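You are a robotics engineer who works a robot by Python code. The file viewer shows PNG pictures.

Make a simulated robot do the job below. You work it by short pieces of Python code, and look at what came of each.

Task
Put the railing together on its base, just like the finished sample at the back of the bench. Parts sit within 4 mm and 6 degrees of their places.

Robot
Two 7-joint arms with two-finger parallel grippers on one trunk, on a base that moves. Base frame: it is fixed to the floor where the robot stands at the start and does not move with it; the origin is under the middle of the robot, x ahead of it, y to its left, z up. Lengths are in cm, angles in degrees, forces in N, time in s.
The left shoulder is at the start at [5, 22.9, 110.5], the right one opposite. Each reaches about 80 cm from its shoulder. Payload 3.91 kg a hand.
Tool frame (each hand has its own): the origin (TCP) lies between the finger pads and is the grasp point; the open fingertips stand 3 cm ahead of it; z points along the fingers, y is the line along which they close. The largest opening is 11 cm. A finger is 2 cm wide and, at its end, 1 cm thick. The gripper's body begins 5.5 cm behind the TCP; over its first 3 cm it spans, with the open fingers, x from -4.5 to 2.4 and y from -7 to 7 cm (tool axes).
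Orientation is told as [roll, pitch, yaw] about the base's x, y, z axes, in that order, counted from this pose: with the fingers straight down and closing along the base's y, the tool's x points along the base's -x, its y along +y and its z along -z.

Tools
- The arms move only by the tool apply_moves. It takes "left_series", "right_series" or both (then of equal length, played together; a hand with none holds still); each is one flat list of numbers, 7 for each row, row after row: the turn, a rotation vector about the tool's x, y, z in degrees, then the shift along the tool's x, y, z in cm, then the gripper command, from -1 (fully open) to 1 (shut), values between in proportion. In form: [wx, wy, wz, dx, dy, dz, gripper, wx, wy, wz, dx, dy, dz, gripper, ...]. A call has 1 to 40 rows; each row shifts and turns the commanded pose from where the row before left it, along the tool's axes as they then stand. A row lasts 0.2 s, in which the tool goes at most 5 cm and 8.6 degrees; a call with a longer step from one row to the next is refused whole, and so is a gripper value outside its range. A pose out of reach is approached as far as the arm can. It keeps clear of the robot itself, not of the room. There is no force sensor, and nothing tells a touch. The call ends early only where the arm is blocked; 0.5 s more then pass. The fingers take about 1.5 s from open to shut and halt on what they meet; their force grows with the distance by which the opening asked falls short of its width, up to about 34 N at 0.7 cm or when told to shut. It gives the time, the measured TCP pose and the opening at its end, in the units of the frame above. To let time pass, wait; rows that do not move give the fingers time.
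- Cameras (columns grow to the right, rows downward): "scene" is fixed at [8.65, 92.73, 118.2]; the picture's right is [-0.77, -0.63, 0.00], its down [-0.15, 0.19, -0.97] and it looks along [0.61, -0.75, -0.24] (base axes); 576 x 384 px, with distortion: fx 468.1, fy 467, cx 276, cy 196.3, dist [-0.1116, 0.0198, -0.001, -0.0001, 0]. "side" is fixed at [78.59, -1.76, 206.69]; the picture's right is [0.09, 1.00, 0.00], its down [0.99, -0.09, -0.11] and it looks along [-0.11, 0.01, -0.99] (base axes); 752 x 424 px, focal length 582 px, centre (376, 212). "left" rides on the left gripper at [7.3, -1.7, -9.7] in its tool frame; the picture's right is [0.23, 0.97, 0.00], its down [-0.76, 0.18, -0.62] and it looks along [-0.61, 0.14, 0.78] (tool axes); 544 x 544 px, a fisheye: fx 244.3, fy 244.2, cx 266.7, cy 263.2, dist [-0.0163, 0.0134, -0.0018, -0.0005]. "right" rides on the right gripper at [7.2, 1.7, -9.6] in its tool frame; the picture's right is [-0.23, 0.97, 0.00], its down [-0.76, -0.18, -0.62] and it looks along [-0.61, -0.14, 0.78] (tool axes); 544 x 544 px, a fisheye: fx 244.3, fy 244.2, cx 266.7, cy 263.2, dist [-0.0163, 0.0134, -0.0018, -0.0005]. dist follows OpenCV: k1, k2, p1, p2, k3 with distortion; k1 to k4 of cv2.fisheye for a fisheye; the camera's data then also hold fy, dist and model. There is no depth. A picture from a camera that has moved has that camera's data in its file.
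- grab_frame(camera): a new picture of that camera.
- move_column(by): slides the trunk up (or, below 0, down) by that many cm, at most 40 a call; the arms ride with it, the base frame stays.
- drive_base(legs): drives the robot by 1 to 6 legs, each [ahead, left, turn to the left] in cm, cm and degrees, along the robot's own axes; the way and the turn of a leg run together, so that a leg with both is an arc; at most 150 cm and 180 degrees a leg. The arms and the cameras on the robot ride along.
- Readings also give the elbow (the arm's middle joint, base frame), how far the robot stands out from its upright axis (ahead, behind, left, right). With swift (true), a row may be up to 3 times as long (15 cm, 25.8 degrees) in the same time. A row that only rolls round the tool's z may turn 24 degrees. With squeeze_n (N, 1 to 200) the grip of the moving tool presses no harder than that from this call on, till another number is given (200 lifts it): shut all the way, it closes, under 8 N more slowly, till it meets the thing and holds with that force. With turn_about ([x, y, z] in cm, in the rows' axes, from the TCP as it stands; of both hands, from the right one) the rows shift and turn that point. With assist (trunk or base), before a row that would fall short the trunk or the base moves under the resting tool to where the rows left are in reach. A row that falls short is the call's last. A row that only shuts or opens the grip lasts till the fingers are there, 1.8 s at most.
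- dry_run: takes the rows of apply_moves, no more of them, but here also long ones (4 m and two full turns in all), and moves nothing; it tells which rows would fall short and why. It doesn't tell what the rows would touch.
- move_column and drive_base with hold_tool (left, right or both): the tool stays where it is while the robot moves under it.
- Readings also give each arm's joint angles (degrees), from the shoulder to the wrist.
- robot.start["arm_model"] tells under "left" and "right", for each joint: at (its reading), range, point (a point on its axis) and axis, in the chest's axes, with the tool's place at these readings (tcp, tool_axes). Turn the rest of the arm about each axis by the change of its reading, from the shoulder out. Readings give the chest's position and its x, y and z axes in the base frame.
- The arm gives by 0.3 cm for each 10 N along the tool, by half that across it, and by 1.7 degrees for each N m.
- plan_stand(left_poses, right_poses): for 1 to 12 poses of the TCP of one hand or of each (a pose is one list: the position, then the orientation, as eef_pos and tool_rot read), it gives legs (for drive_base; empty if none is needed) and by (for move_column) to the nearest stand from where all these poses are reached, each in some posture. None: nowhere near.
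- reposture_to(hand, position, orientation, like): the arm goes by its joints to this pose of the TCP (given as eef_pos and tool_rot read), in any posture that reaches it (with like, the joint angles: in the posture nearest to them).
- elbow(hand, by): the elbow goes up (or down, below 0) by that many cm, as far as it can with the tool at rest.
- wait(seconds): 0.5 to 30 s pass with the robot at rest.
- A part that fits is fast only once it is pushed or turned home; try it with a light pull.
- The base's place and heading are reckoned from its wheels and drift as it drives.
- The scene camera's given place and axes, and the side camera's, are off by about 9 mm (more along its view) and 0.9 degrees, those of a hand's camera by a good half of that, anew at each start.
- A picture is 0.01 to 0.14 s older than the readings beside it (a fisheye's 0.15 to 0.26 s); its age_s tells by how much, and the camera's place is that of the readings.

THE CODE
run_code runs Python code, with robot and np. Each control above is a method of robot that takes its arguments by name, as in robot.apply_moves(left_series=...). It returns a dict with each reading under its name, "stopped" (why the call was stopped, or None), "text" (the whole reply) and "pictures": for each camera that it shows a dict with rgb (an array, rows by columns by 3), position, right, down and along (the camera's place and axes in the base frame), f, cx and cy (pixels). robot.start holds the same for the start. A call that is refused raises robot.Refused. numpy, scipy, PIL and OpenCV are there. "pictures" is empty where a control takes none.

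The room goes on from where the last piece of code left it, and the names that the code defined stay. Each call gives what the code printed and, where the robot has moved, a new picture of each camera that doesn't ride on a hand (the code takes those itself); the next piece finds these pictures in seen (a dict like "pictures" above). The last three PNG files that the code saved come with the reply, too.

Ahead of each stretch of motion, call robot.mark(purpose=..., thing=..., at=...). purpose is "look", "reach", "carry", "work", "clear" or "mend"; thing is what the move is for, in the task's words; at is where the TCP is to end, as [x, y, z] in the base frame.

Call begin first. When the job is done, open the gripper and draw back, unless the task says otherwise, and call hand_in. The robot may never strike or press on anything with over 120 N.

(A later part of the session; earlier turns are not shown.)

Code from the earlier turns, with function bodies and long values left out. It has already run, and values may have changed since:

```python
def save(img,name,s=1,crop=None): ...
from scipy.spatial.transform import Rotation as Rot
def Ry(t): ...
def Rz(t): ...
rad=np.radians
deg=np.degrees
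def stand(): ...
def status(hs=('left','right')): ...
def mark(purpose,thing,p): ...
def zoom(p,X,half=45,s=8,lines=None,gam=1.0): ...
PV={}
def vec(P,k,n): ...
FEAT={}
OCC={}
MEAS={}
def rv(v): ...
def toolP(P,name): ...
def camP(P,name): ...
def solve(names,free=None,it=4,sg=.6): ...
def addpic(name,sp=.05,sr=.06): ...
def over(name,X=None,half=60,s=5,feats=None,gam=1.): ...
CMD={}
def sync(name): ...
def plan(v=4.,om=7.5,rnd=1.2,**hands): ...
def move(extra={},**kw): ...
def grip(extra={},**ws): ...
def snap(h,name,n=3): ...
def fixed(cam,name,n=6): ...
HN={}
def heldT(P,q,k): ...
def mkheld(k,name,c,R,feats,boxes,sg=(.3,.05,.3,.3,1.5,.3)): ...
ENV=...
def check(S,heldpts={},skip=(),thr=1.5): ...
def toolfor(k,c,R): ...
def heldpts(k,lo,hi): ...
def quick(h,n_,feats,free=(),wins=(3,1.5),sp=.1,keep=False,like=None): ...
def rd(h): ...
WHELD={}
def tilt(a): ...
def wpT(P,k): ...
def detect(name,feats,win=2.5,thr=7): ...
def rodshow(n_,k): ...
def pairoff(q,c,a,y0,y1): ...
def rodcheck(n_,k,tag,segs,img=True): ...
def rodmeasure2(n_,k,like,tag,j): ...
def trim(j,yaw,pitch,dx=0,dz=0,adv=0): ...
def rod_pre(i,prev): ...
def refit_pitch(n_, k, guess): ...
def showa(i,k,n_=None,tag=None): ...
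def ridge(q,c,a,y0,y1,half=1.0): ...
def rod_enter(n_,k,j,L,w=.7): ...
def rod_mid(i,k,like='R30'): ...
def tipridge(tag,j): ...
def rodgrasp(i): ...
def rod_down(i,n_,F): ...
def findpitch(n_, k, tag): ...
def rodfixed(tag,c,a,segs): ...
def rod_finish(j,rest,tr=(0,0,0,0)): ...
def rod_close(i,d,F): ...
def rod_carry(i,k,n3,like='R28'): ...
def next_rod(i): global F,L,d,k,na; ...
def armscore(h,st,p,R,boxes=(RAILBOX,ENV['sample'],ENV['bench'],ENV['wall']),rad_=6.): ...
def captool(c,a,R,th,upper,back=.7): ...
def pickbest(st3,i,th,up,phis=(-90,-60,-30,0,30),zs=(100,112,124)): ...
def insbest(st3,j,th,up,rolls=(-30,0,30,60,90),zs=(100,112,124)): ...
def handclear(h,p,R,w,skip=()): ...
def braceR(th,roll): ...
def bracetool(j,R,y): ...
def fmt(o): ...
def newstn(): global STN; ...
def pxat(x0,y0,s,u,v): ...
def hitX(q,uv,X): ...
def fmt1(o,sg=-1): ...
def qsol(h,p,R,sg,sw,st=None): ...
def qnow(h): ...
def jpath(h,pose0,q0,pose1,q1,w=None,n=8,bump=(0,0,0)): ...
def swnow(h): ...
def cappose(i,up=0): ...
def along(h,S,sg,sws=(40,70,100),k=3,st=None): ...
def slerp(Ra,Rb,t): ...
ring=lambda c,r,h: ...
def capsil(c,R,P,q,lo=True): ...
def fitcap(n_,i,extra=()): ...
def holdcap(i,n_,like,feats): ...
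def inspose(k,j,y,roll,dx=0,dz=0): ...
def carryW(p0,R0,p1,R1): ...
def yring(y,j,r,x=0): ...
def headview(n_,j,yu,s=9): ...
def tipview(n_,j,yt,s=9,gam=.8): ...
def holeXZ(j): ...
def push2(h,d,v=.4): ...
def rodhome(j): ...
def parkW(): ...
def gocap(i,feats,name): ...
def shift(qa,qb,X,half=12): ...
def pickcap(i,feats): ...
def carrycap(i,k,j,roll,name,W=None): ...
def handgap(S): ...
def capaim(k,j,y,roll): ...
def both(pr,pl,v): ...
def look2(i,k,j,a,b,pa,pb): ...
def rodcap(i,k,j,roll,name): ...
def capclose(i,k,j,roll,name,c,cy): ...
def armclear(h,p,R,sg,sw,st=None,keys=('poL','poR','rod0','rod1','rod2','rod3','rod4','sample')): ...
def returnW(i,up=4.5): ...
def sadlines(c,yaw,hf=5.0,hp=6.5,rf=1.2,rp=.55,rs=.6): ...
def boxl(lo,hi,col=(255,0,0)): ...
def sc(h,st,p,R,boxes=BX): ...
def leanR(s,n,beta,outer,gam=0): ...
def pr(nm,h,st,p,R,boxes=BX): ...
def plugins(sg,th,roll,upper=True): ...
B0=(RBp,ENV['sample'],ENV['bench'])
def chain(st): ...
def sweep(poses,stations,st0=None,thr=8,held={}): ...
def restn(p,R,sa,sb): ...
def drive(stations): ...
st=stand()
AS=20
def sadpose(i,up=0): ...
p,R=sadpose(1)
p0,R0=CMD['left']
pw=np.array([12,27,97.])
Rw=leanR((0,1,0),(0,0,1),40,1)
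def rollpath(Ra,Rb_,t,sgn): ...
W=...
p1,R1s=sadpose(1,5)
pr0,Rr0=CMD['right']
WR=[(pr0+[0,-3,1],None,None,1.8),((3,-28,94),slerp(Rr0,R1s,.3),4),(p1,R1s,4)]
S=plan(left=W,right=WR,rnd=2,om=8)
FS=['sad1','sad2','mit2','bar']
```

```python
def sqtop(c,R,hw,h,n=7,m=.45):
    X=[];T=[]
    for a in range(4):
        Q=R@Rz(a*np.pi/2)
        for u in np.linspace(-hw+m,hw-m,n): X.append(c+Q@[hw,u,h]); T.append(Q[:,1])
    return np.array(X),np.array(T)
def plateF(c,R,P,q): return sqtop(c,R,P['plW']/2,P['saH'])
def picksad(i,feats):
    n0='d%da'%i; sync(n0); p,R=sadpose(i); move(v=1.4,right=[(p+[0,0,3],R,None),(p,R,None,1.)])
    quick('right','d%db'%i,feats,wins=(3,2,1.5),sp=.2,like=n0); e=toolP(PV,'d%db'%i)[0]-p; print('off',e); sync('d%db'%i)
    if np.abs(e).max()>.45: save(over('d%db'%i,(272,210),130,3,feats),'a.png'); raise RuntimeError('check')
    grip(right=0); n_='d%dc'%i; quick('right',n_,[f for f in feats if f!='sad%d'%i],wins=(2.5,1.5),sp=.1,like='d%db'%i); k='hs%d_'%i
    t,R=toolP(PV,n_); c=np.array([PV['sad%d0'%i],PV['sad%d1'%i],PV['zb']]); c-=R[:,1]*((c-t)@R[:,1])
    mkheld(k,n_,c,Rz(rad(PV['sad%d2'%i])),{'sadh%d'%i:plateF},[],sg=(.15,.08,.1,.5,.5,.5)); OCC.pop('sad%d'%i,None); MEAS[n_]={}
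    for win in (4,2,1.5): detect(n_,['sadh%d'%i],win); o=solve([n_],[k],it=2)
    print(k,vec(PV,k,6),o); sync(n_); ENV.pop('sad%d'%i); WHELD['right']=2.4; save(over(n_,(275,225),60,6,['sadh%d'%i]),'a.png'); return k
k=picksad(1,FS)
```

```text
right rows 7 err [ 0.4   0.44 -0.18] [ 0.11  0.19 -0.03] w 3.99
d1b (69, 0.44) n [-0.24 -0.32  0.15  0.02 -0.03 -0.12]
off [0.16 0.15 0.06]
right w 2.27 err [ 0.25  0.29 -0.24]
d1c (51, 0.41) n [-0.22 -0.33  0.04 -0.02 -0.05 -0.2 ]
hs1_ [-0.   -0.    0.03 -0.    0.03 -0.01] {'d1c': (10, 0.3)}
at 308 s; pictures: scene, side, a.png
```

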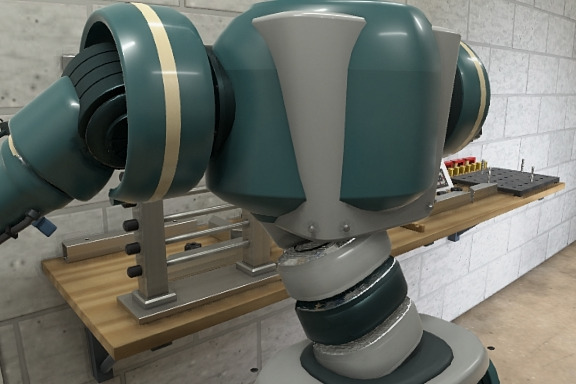

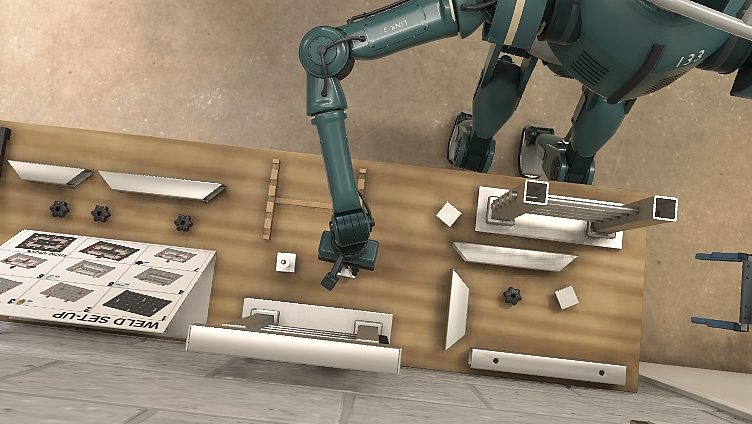

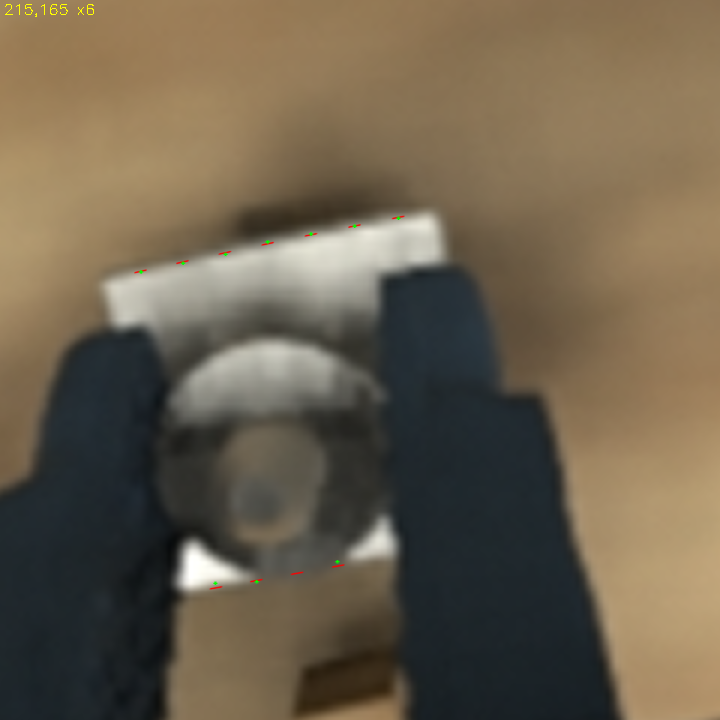

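```python
FEAT['sadh1']=lambda P,q:sqtop(*heldT(P,q,'hs1_'),P['plW']/2,P['saH'],14,.25)
def posttop(s):
    c=vec(PV,'wp'+s,6); R=rv(c[3:]); return c[:3]+R@[0,0,28.0],R
print(posttop('L'),posttop('R'))
def sadaim(k,s,dz):
    c,R=posttop(s); return toolfor(k,c+R@[0,0,dz],R@Rz(rad(90)))
p1,R1s=sadaim(k,'L',2.2); print(p1,R1s[:,2]); p0,R0=CMD['right']
W=[(p0+[0,0,4],None,None,2),((11,-30,112),slerp(R0,R1s,.4),None),((6,-10,120.5),slerp(R0,R1s,.8),None),(p1+[0,-1,1.5],R1s,None),(p1,R1s,None,2)]
S=plan(right=W,rnd=2); check(S,{'right':heldpts(k,(-2,-2,0),(2,2,2.5))},thr=3); along('right',S['right'],1,(70,100),k=5)
print(min(armclear('right',p,R,1,sw)[1] for p,R,_ in S['right'][::2] for sw in (80,100) if armclear('right',p,R,1,sw)))
```

```text
(array([  0.01,  10.95, 109.23]), array([[ 1.  ,  0.01,  0.  ],
       [-0.01,  1.  , -0.  ],
       [-0.  ,  0.  ,  1.  ]])) (array([ -0.04, -11.  , 109.17]), array([[ 1.,  0., -0.],
       [-0.,  1.,  0.],
       [ 0., -0.,  1.]]))
[  0.01  10.54 118.05] [ 0.    0.34 -0.94]
right near: {('held', 'bench'): (0.1, 0.5), ('held', 'bar1'): (1.7, 0.5), ('held', 'poL'): (2.2, 23.0)}
[ 16 -42  86]  | [  38   59  -38   88 -120   75   19] | [  80   67  -98   88 -103   55   27]
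[ 14 -39  96]  | [  50   64  -41   98 -110   84   15] | [ 107   69 -114   98  -92   62   20]
[ 11 -29 111]  | [ 85  62 -58 105 -87  98   5] | [ 136   62 -122  105  -68   74    0]
[  6 -12 119]  | [ 98  39 -58 105 -74 103   3] | [128  44 -98 105 -56  81  -8]
[  1   6 119]  | [ 97   9 -56  99 -79 104   6] | [118  17 -81  99 -60  82  -2]
[  0  11 118]  | [ 95   1 -57  96 -82 102   5] | [116   9 -80  96 -62  81  -1]
(16.2, 'poR')
at 308 s; pictures: none, as the robot has not moved
```

```python
def heldocc(k,boxes):
    def oc(P,q):
        if q.get('name') not in HN[k]: return []
        c,R=heldT(P,q,k); return [(c+R@np.array(b,float),R,hs) for b,hs in boxes]
    OCC[k]=oc
heldocc(k,[((0,0,2.3),(1.9,1.9,.12)),((0,0,5.15),(1.05,1.05,.15))])
mark('carry','first saddle',sadaim(k,'L',-2.2)[0]); move(right=W,rnd=2); status(('right',))
FT=['base','topwpL','silwpL','mit1','plug2','holerail','endrail','bench']
def looksad(i,k,n_,like,feats,sp=.3,wins=(5,2.5,1.5)):
    HN[k].append(n_); quick('right',n_,feats,wins=wins,sp=sp,like=like); M=MEAS[n_]; MEAS[n_]={}
    for win in (3,1.5): detect(n_,['sadh%d'%i],win); o=solve([n_],[k],it=2)
    MEAS[n_].update(M); c,R=heldT(PV,camP(PV,n_),k); print('inhand',vec(PV,k,6),o,'foot',c,'rot',deg(Rot.from_matrix(R@Rz(rad(-90))).as_rotvec())); sync(n_); return c
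looksad(1,k,'d1d','b0d',FT)
save(over('d1d',(285,200),190,2,FT+['sadh1']),'a.png'); save(over('d1d',(275,225),60,6,FT+['sadh1']),'b.png')
```

```text
right rows 23 err [ 0.06  0.03 -0.  ] [0.11 0.13 0.02] w 2.29
right [  0.07  10.56 118.05] z [0.002, 0.342, -0.94] x [0.015, 0.94, 0.342] w 2.29 q [103, 5, -66, 96, -75, 93, 4] elb [ -0. -23. 124.]
stand [-34.07   2.82  -3.59 115.87] t 313.1
d1d (136, 0.21) n [-0.14 -0.47  0.14 -0.1  -0.21 -0.03]
inhand [ 0.07 -0.01 -0.02 -0.   -0.09 -0.01] {'d1d': (23, 0.25)} foot [ -0.18  10.61 111.78] rot [ 0.12  0.16 -0.59]
at 313 s; pictures: scene, side, a.png, b.png
```

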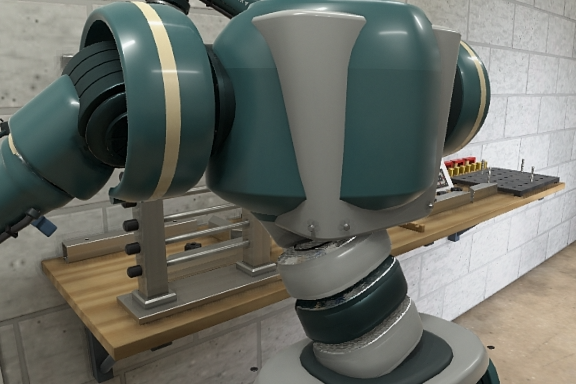

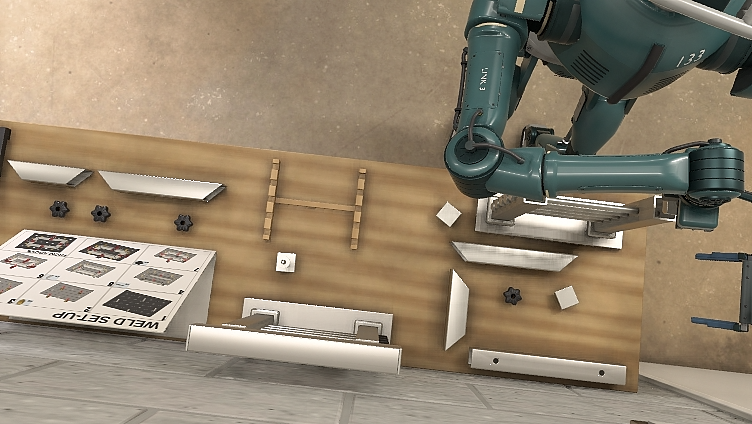

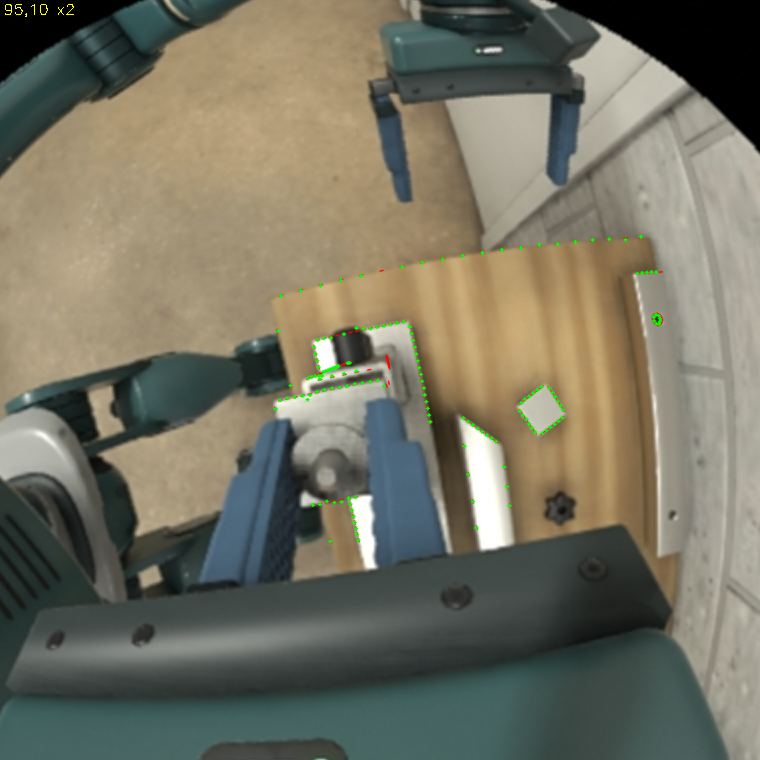

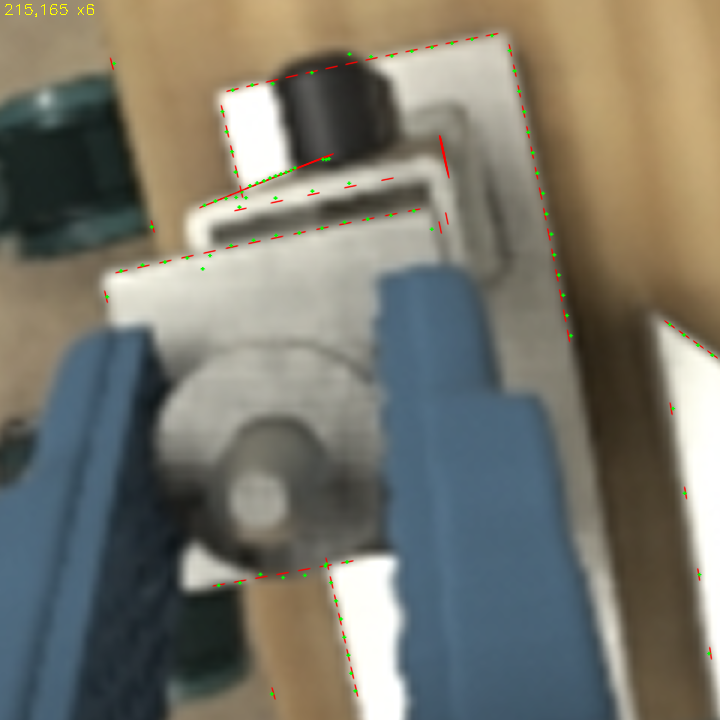

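```python
def seatsad(i,k,s,feats):
    p,R=sadaim(k,s,.5); move(v=.8,right=[(p,R,None)])
    c=looksad(i,k,'d%de'%i,'d%dd'%i,feats,.2,(3,2,1.5)); im=[over('d%de'%i,(275,220),50,5,feats+['sadh%d'%i])]
    e=c-posttop(s)[0]; print('off',e)
    if np.abs(e[:2]).max()>.3: save(im[0],'a.png'); raise RuntimeError('check')
    b=rd('right'); c0=CMD['right'][0]; p,R=sadaim(k,s,min(e[2],.5)-.25); move(v=.45,right=[(p,R,None),(*sadaim(k,s,-.55),None)]); lag=(CMD['right'][0]-c0)-(rd('right')-b); print('lag',lag)
    c=looksad(i,k,'d%df'%i,'d%de'%i,feats,.2,(3,2,1.5)); im.append(over('d%df'%i,(275,220),50,5,feats+['sadh%d'%i])); save(np.hstack(im),'a.png'); return c,lag
FT=['base','topwpL','mit1','plug2','holerail','endrail','bench']
c,lag=seatsad(1,k,'L',FT)
```

```text
right rows 6 err [ 0.23  0.47 -0.13] [-0.32 -0.24  0.08] w 2.29
d1e (115, 0.2) n [-0.33 -0.25  0.02 -0.11 -0.18 -0.02]
inhand [ 0.03 -0.02  0.   -0.13 -0.04  0.19] {'d1e': (21, 0.43)} foot [ -0.16  11.22 109.68] rot [-0.17 -0.41 -0.92]
off [-0.18  0.27  0.46]
right rows 6 err [ 0.4   0.25 -0.41] [0.24 0.27 0.46] w 2.29
lag [ 0.04 -0.13  0.29]
d1f (115, 0.22) n [-0.28 -0.16  0.28 -0.17 -0.2  -0.12]
inhand [ 0.   -0.03  0.03 -0.15  0.    0.17] {'d1f': (23, 0.31)} foot [  0.13  10.97 108.69] rot [ 0.31  0.01 -0.22]
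at 316 s; pictures: scene, side, a.png
```

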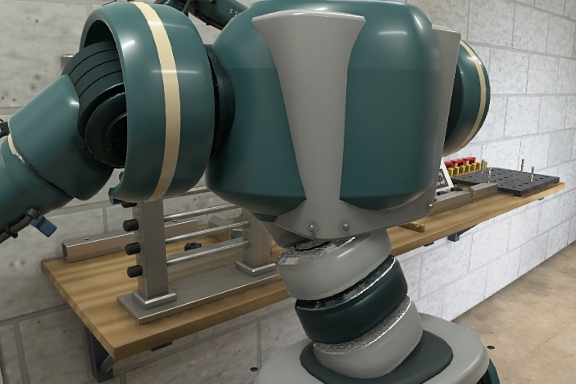

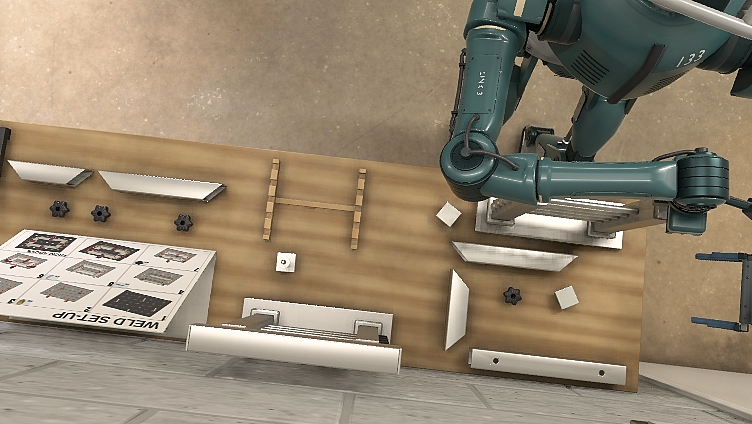

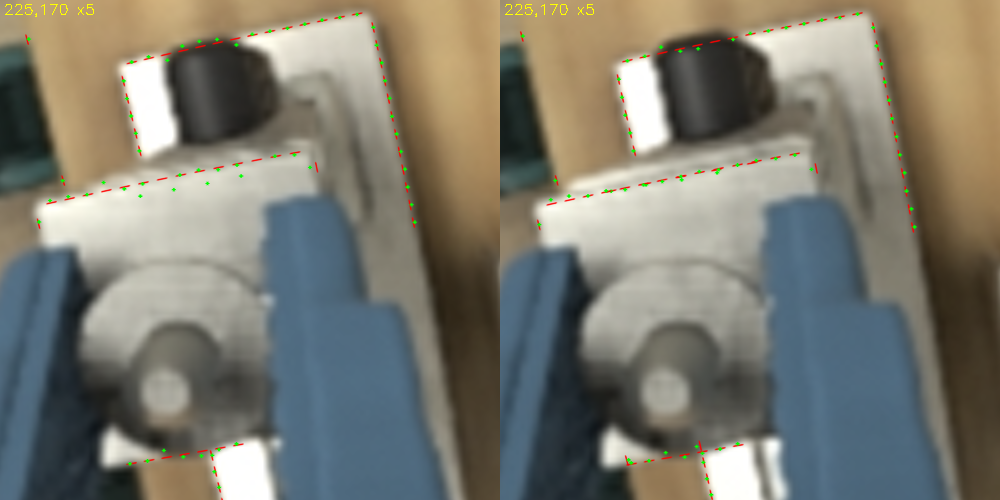

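```python
mark('work','first saddle',sadaim(k,'L',-2.2)[0])
lag=push2('right',(-.08,0,-1.85),.5)
c=looksad(1,k,'d1g','d1f',FT,.2,(3,2,1.5)); print(c-posttop('L')[0])
snap('left','d1L'); addpic('d1L',.2,.1); q=camP(PV,'d1L')
save(np.hstack([over('d1g',(275,220),50,5,FT+['sadh1']),zoom(q,np.array([0,11,109.]),50,5)]),'a.png')
```

```text
right rows 7 err [ 0.23  0.29 -0.05] [ 0.19  0.18 -0.02] w 2.3
lag [ 0.04 -0.05 -0.41] other moved [-0.03  0.    0.05]
d1g (113, 0.19) n [-0.25 -0.29 -0.08 -0.31 -0.2  -0.15]
inhand [ 0.07 -0.02 -0.01 -0.11 -0.09  0.13] {'d1g': (23, 0.58)} foot [  0.02  11.04 106.94] rot [ 0.09  0.01 -0.35]
[ 0.01  0.09 -2.29]
at 318 s; pictures: scene, side, a.png
```

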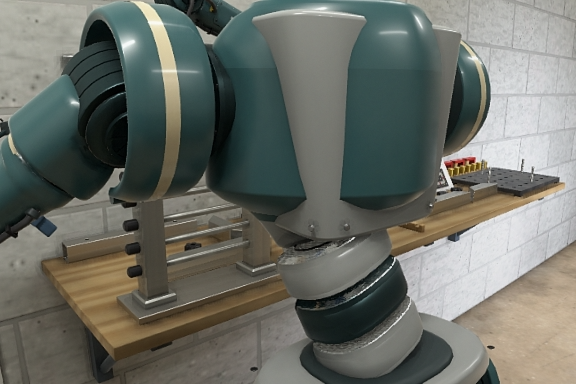

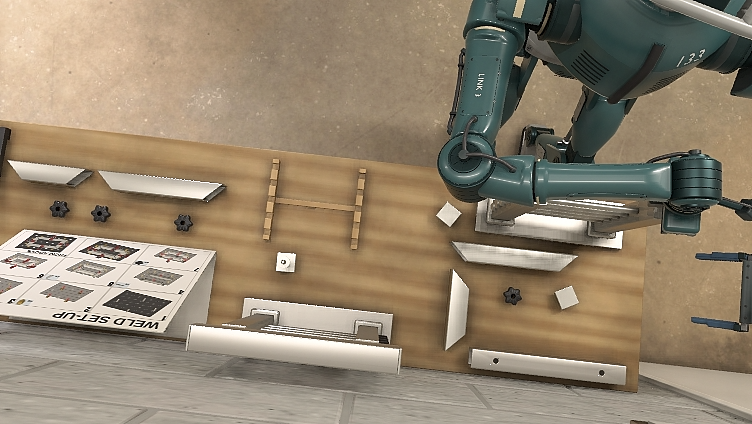

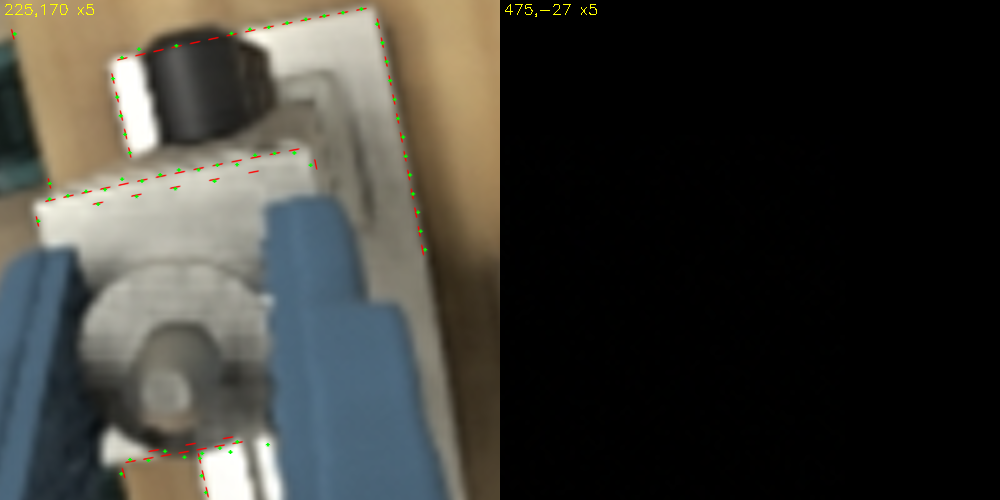

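```python
z0=c[2]; lag=push2('right',(0,0,.55),.3); c=looksad(1,k,'d1h','d1g',FT,.2,(3,2,1.5)); print('rose',c[2]-z0)
if c[2]-z0<.17:
    b=rd('right'); mark('clear','first saddle',CMD['right'][0]+[0,-2,6]); grip(right=4.); print('spring',rd('right')-b)
    quick('right','d1i',['base','mit1','plug2','holerail','endrail','bench'],wins=(3,1.5),sp=.2,like='d1h'); print(toolP(PV,'d1i')[0]-toolP(PV,'d1h')[0]); sync('d1i')
```

```text
right rows 4 err [ 0.38  0.04 -0.38] [0.22 0.19 0.15] w 2.29
lag [-0.12  0.22  0.29] other moved [ 0.03 -0.01 -0.02]
d1h (113, 0.22) n [-0.2  -0.24 -0.15 -0.4  -0.21 -0.14]
inhand [ 0.02 -0.02  0.01 -0.08 -0.03  0.02] {'d1h': (23, 0.46)} foot [  0.02  11.07 106.96] rot [-0.02  0.08 -0.27]
rose 0.02306279539651257
right w 3.97 err [ 0.39 -0.04  0.14]
spring [0.02 0.   0.03]
d1i (101, 0.18) n [-0.19 -0.25 -0.07 -0.39 -0.22 -0.11]
[ 0.02 -0.01  0.1 ]
at 319 s; pictures: scene, side
```

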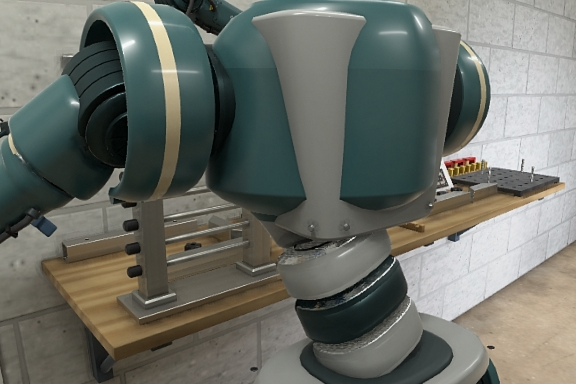

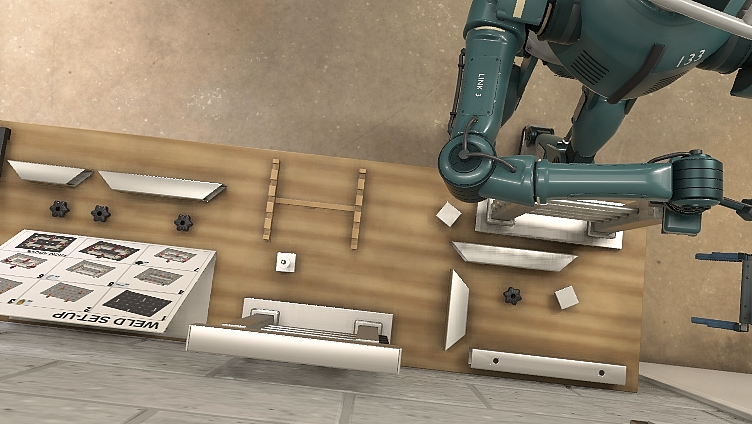

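```python
ENV['pinL']=((-1.2,9.8,109),(1.2,12.2,113.6)); ENV['poL']=((-2,9,79),(2,13.1,109.6)); WHELD['right']=0
p0,R0=CMD['right']; p1,R1s=sadpose(2,5)
W=[(p0+[0,-2.5,4],None,None,2),((6,-12,118),slerp(R0,R1s,.2),None),((12,-38,106),slerp(R0,R1s,.65),None),(p1+[-.5,1,2],R1s,None),(p1,R1s,None,2.5)]
S=plan(right=W,rnd=2); check(S,thr=2.5); print(min(armclear('right',p,R,1,sw)[1] for p,R,_ in S['right'][::2] for sw in (80,100) if armclear('right',p,R,1,sw)))
mark('reach','second saddle',sadpose(2)[0]); move(right=W,rnd=2); status(('right',))
FS=['sad2','bar','mit2']
quick('right','d2a',FS,wins=(5,2.5,1.5),sp=.3,like='d1a'); save(over('d2a',(272,210),150,2,FS),'b.png')
k=picksad(2,FS); FEAT['sadh2']=lambda P,q:sqtop(*heldT(P,q,'hs2_'),P['plW']/2,P['saH'],14,.25); heldocc(k,[((0,0,2.3),(1.9,1.9,.12)),((0,0,5.15),(1.05,1.05,.15))])
```

```text
right near: {('fingers', 'poL'): (1.1, 0.5), ('fingers', 'pinL'): (0.4, 3.0), ('fingers', 'sad2'): (1.9, 24.0)}
(14.4, 'poR')
right rows 24 err [ 0.32  0.19 -0.43] [0.36 0.32 0.24] w 3.97
right [ 16.45 -55.27  90.95] z [0.336, 0.024, -0.941] x [0.94, 0.048, 0.337] w 3.97 q [69, 68, -72, 64, -92, 66, -13] elb [-19. -49. 112.]
stand [-34.07   2.82  -3.59 115.69] t 324.4
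d2a (34, 0.22) n [-0.43 -0.33  0.25 -0.03  0.   -0.08]
right rows 7 err [ 0.47  0.49 -0.5 ] [ 0.  -0.1 -0.4] w 3.97
d2b (14, 0.25) n [-0.25 -0.3   0.21 -0.03 -0.   -0.08]
off [ 0.2   0.24 -0.23]
right w 2.32 err [ 0.28  0.24 -0.27]
d2c None n [-0.25 -0.3   0.21 -0.03 -0.   -0.08]
hs2_ [-0.02 -0.    0.04 -0.03  0.05  0.03] {'d2c': (11, 0.17)}
at 327 s; pictures: scene, side, b.png, a.png
```

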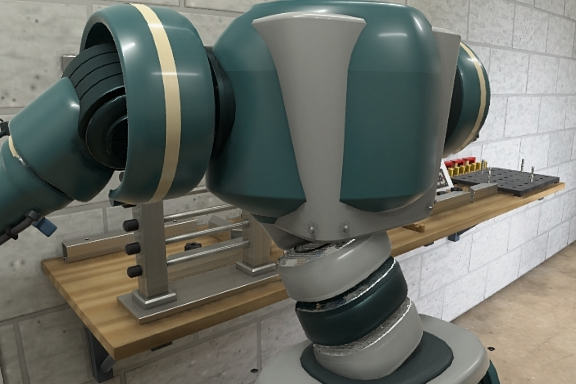

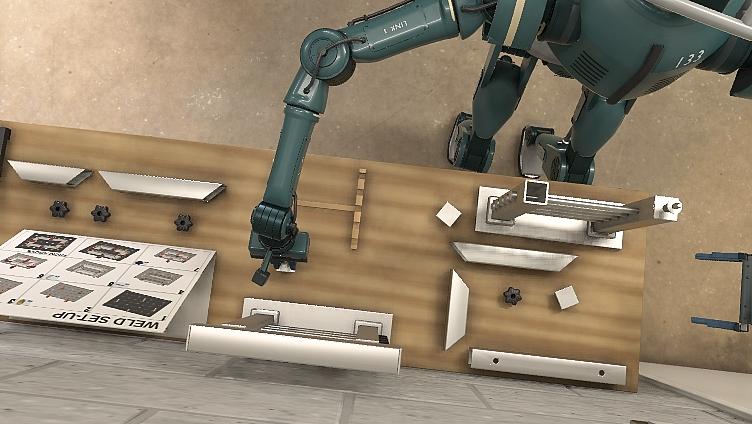

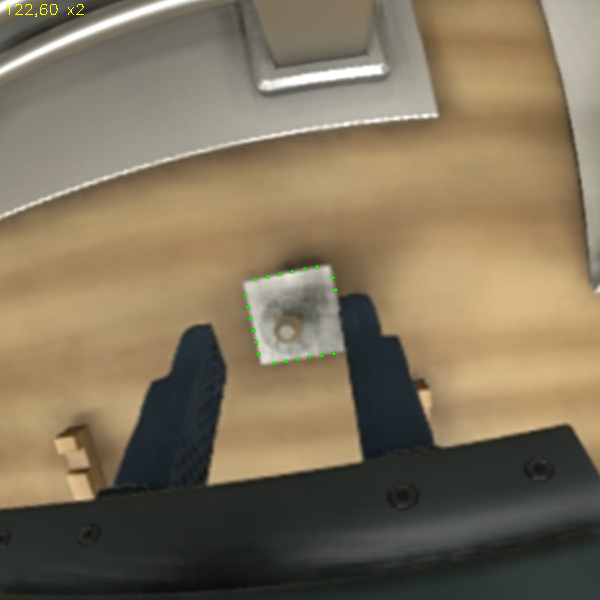

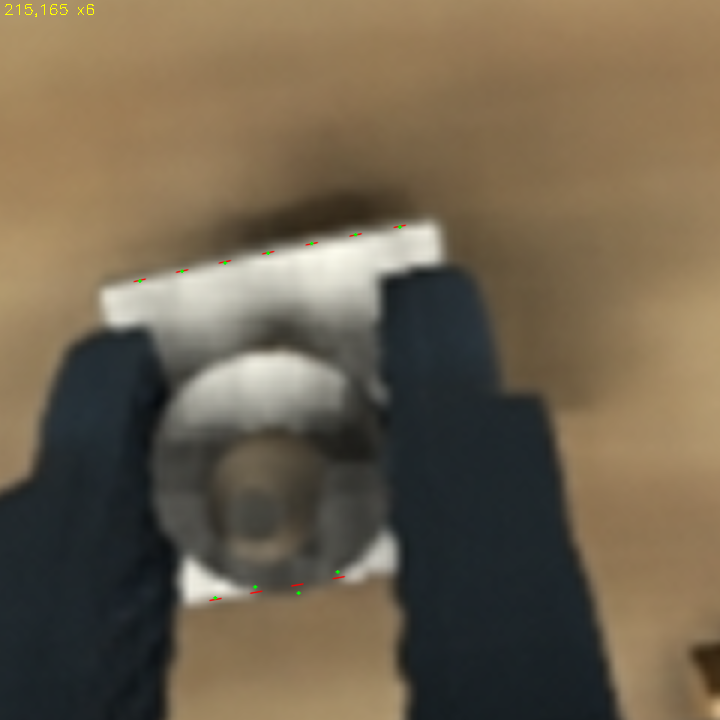

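```python
p1,R1s=sadaim(k,'R',2.0); p0,R0=CMD['right']
W=[(p0+[0,0,4],None,None,2),((11,-40,108),slerp(R0,R1s,.45),None),((3,-19,119.5),slerp(R0,R1s,.9),None),(p1+[0,-.7,1.3],R1s,None),(p1,R1s,None,2)]
S=plan(right=W,rnd=2); check(S,{'right':heldpts(k,(-2,-2,0),(2,2,2.5))},thr=3); along('right',S['right'],1,(70,100),k=7)
mark('carry','second saddle',sadaim(k,'R',-2.25)[0]); move(right=W,rnd=2); status(('right',))
FT2=['base','topwpR','silwpL','mit1','mit2','plug1','plug2','holerail','bench']
c=looksad(2,k,'d2d','d1d',FT2); print(c-posttop('R')[0])
save(over('d2d',(285,200),160,2,FT2+['sadh2']),'c.png'); save(over('d2d',(275,225),50,5,FT2+['sadh2']),'b.png')
```

```text
right near: {('held', 'bench'): (0.1, 0.5), ('held', 'poR'): (2.0, 20.0)}
[ 16 -55  86]  | [  46   60  -39   60 -108   70  -16] | [ 75  66 -91  60 -83  55 -14]
[ 13 -46 101]  | [ 57  70 -41  86 -95  87 -20] | [ 123   73 -127   86  -73   67  -22]
[  6 -26 116]  | [ 95  63 -61 106 -69 102 -21] | [-34 119  54 106 -52  81 -33]
[  0 -11 118]  | [ 95  43 -56 115 -63 102 -12] | [130  49 -98 115 -48  81 -26]
right rows 20 err [ 0.26 -0.01 -0.04] [0.27 0.3  0.03] w 2.31
right [  0.21 -11.32 117.59] z [-0.001, 0.345, -0.938] x [0.006, 0.938, 0.345] w 2.31 q [97, 44, -58, 114, -63, 101, -13] elb [ -9. -42. 120.]
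stand [-34.07   2.82  -3.59 115.85] t 331.4
d2d (257, 0.27) n [-0.22 -0.41 -0.12 -0.07 -0.26 -0.03]
inhand [ 0.09 -0.05 -0.09 -0.07 -0.15  0.  ] {'d2d': (23, 0.21)} foot [ -0.21 -11.35 111.32] rot [-0.1  -0.11 -0.12]
[-0.17 -0.35  2.15]
at 331 s; pictures: scene, side, c.png, b.png
```

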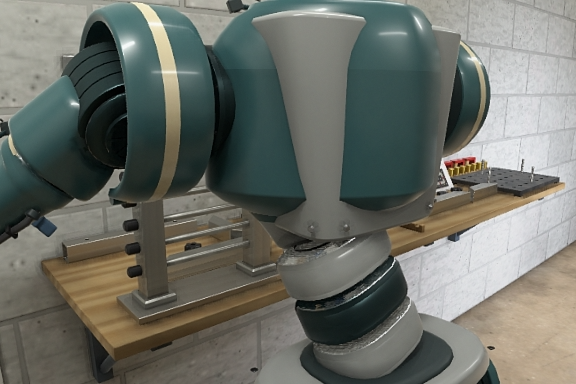

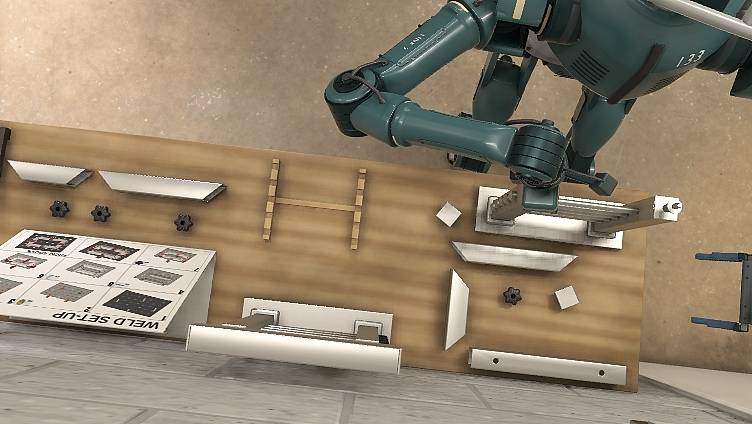

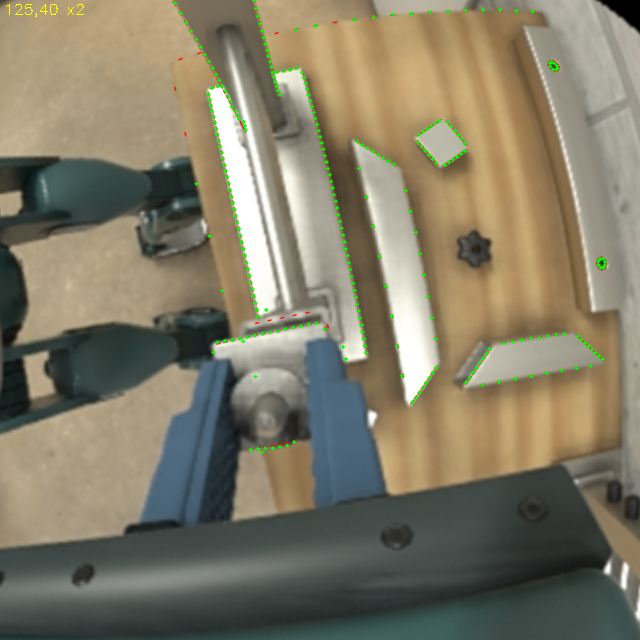

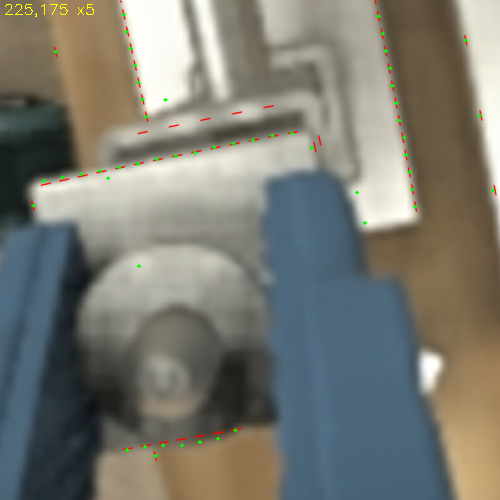

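```python
FT2=['base','silwpL','mit1','mit2','plug2','holerail','bench']
c,lag=seatsad(2,k,'R',FT2); print(c-posttop('R')[0])
```

```text
right rows 5 err [0.23 0.41 0.03] [0.08 0.26 0.04] w 2.31
d2e (246, 0.23) n [-0.4  -0.5  -0.09 -0.04 -0.32  0.02]
inhand [ 0.03 -0.06 -0.05 -0.18 -0.06  0.21] {'d2e': (23, 0.36)} foot [  0.   -11.03 109.79] rot [-0.07 -0.12 -0.42]
off [ 0.04 -0.02  0.62]
right rows 6 err [ 0.35  0.33 -0.03] [0.07 0.22 0.21] w 2.31
lag [-0.16  0.06 -0.11]
d2f (248, 0.22) n [-0.33 -0.2   0.06  0.02 -0.32  0.06]
inhand [ 0.07 -0.05 -0.08 -0.06 -0.12 -0.  ] {'d2f': (23, 0.56)} foot [ -0.1  -10.95 108.7 ] rot [-0.14 -0.17  0.32]
[-0.06  0.05 -0.48]
at 334 s; pictures: scene, side, a.png
```

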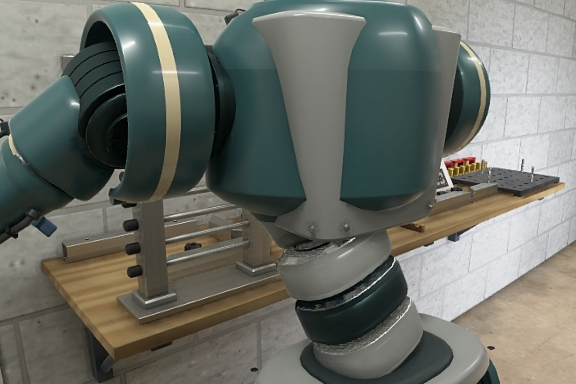

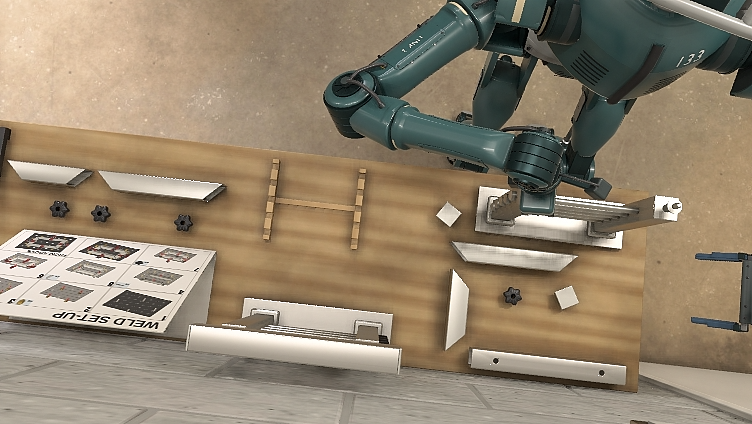

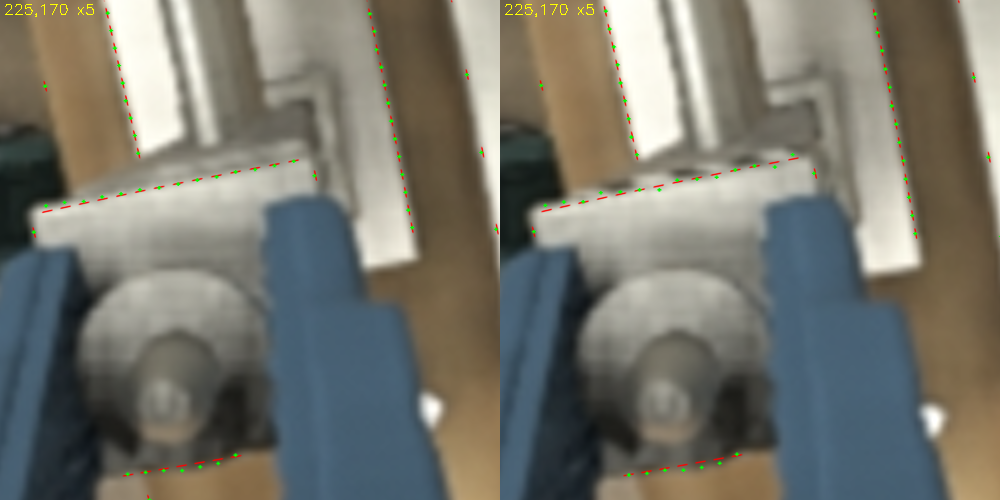

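```python
mark('work','second saddle',sadaim(k,'R',-2.25)[0])
lag=push2('right',(.03,0,-2.0),.5); c=looksad(2,k,'d2g','d2f',FT2,.2,(3,2,1.5)); print(c-posttop('R')[0]); z0=c[2]
assert z0-posttop('R')[0][2]<-2.05
lag=push2('right',(0,0,.55),.3); c=looksad(2,k,'d2h','d2g',FT2,.2,(3,2,1.5)); print('rose',c[2]-z0)
if c[2]-z0<.17:
    b=rd('right'); mark('clear','second saddle',CMD['right'][0]+[0,-2,6]); grip(right=4.); print('spring',rd('right')-b)
    quick('right','d2i',FT2,wins=(3,1.5),sp=.2,like='d2h'); print(toolP(PV,'d2i')[0]-toolP(PV,'d2h')[0]); sync('d2i')
ENV['pinR']=((-1.2,-12.2,109),(1.2,-9.8,113.6)); ENV['poR']=((-2,-13.1,79),(2,-9,109.6)); WHELD['right']=0
FLr=['base','mit1','plug2','holerail','endrail','bench','mit2']
quick('left','r0',FLr,wins=(4,2,1.5),sp=.3); save(over('r0',(272,200),200,2,FLr),'a.png')
```

```text
right rows 7 err [0.22 0.35 0.1 ] [0.16 0.43 0.03] w 2.31
lag [ 0.21 -0.05 -0.17] other moved [-0.03  0.01  0.03]
d2g (243, 0.24) n [-0.2  -0.38 -0.   -0.01 -0.31  0.  ]
inhand [ 0.06 -0.04 -0.09 -0.07 -0.13  0.04] {'d2g': (23, 0.31)} foot [ -0.05 -11.03 106.77] rot [ 0.01 -0.07  0.34]
[-0.02 -0.02 -2.4 ]
right rows 4 err [ 0.17  0.33 -0.21] [-0.1   0.15 -0.11] w 2.31
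lag [0.04 0.11 0.24] other moved [ 0.02 -0.01 -0.01]
d2h (242, 0.25) n [-0.11 -0.3  -0.28 -0.01 -0.32 -0.01]
inhand [ 0.06 -0.05 -0.09 -0.08 -0.12  0.05] {'d2h': (23, 0.32)} foot [ -0.06 -11.02 106.96] rot [-0.06 -0.13  0.32]
rose 0.18946634173808263
r0 (172, 0.27) n [-0.21 -0.23  0.09  0.07  0.06  0.05]
at 337 s; pictures: scene, side, a.png
```

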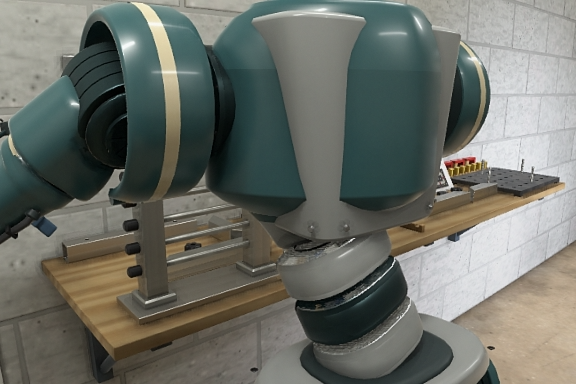

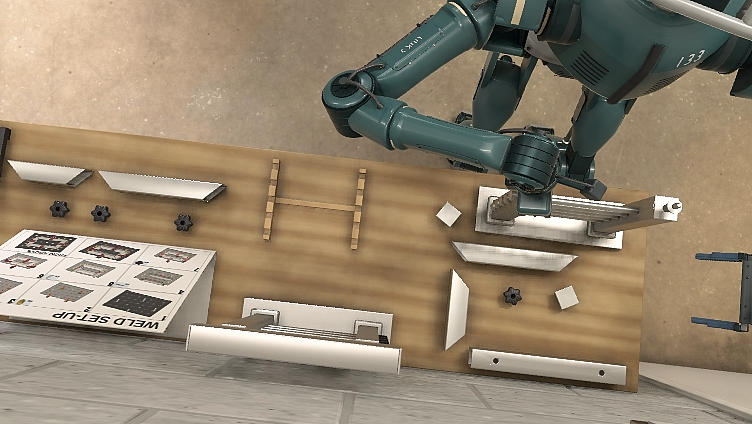

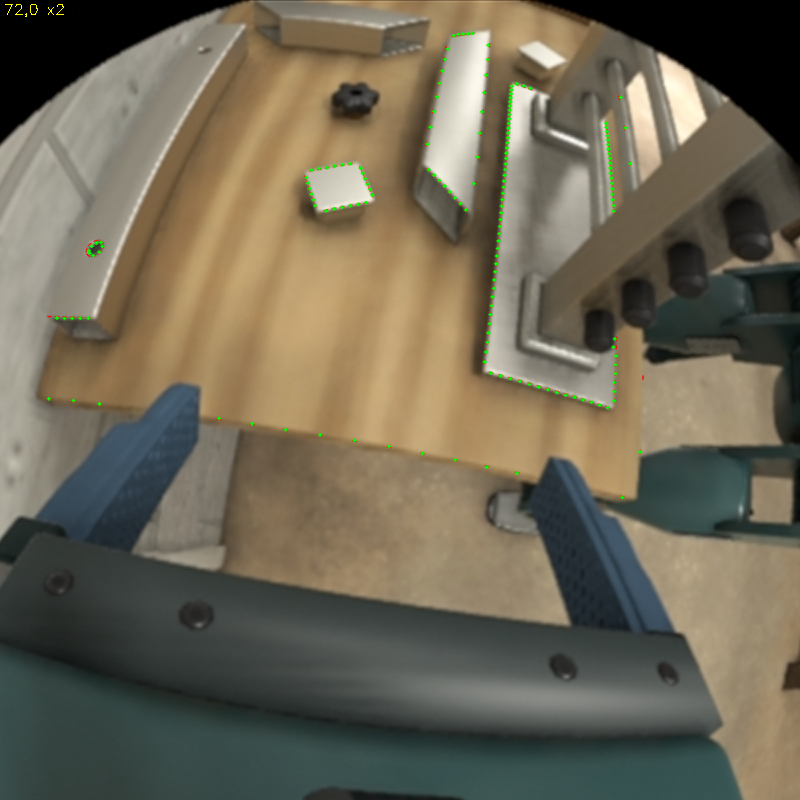

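```python
mark('work','second saddle',sadaim(k,'R',-2.3)[0])
lag=push2('right',(0,0,-.85),.35); c=looksad(2,k,'d2j','d2g',FT2,.2,(3,2,1.5)); print(c-posttop('R')[0]); z0=c[2]
lag=push2('right',(0,0,.9),.35); c=looksad(2,k,'d2k','d2h',FT2,.2,(3,2,1.5)); print('rose',c[2]-z0,c-posttop('R')[0])
save(np.hstack([zoom(camP(PV,n_),(262,190),40,5) for n_ in ('d2g','d2h','d2j','d2k')]),'a.png')
```

```text
right rows 5 err [0.23 0.29 0.72] [0.28 0.2  0.1 ] w 2.31
lag [-0.06  0.02 -0.57] other moved [-0.04  0.02  0.  ]
d2j (242, 0.21) n [-0.31 -0.31 -0.07 -0.03 -0.22  0.02]
inhand [ 0.06 -0.05 -0.09 -0.07 -0.12 -0.  ] {'d2j': (23, 0.41)} foot [ -0.15 -11.04 106.73] rot [ 0.14 -0.2   0.34]
[-0.11 -0.04 -2.44]
right rows 6 err [ 0.3   0.34 -0.57] [-0.12  0.27 -0.07] w 2.27
lag [ 0.02 -0.01  0.67] other moved [ 0.05 -0.02  0.01]
d2k (243, 0.21) n [-0.26 -0.29 -0.21 -0.   -0.3  -0.02]
inhand [ 0.05 -0.06 -0.08 -0.05 -0.1  -0.07] {'d2k': (22, 0.33)} foot [ -0.11 -11.05 106.91] rot [-0.05 -0.16  0.42]
rose 0.1831675112116926 [-0.08 -0.05 -2.26]
at 339 s; pictures: scene, side, a.png
```

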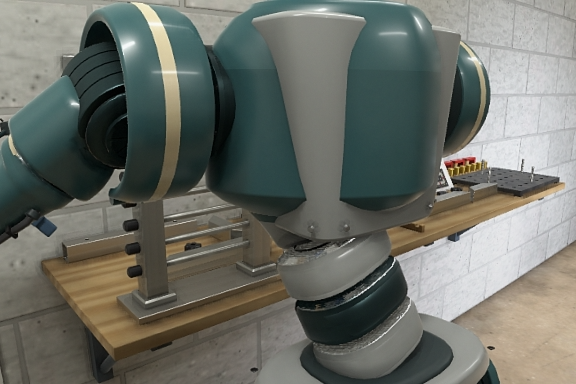

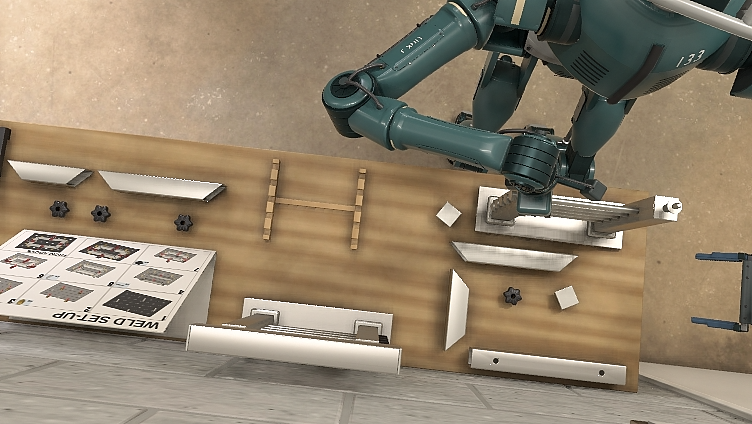

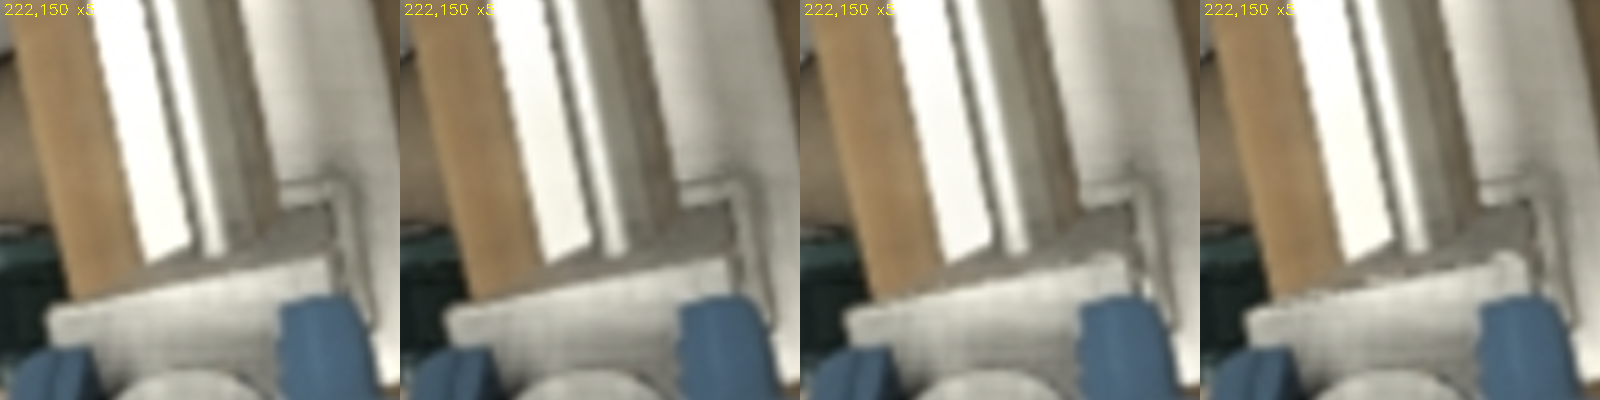

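```python
b=rd('right'); mark('clear','second saddle',CMD['right'][0]+[0,-2,6]); grip(right=4.); print('spring',rd('right')-b)
quick('right','d2i',FT2,wins=(3,1.5),sp=.2,like='d2k'); print(toolP(PV,'d2i')[0]-toolP(PV,'d2k')[0]); sync('d2i')
# wall and rail as the cameras see them
q=camP(PV,'r0'); qs=fixed('side','sdC'); qr=camP(PV,'d1d')
def Yl(x,z,y0=-14.3,y1=17.7): return np.c_[np.full(30,x),np.linspace(y0,y1,30),np.full(30,z)]
rc=vec(PV,'rail',3); print(rc,PV['tuH'])
def railline(dx,z,ext=0): return np.array([rc[0],rc[1],0])+Yl(dx,z,-16-ext,16+ext)@Rz(rad(rc[2])).T
L_=[(railline(2,83.5),(255,0,0)),(railline(-2,83.5),(255,0,0)),(Yl(35.1,79.72,-20,21.7),(0,255,0))]
save(np.hstack([zoom(q,np.array([33,17,81.]),40,7,L_),zoom(qr,np.array([33,17,81.]),40,7,L_)]),'a.png')
save(np.hstack([zoom(qs,np.array([33,14,81.]),40,7,L_),zoom(qs,np.array([33,-12,81.]),40,7,L_)]),'b.png')
```

```text
right w 3.99 err [0.25 0.32 0.15]
spring [-0.    0.01  0.02]
d2i (234, 0.24) n [-0.27 -0.29 -0.09  0.01 -0.32 -0.03]
[0.01 0.   0.14]
[31.35  1.68  0.57] 4.048795054345527
at 340 s; pictures: scene, side, a.png, b.png
```

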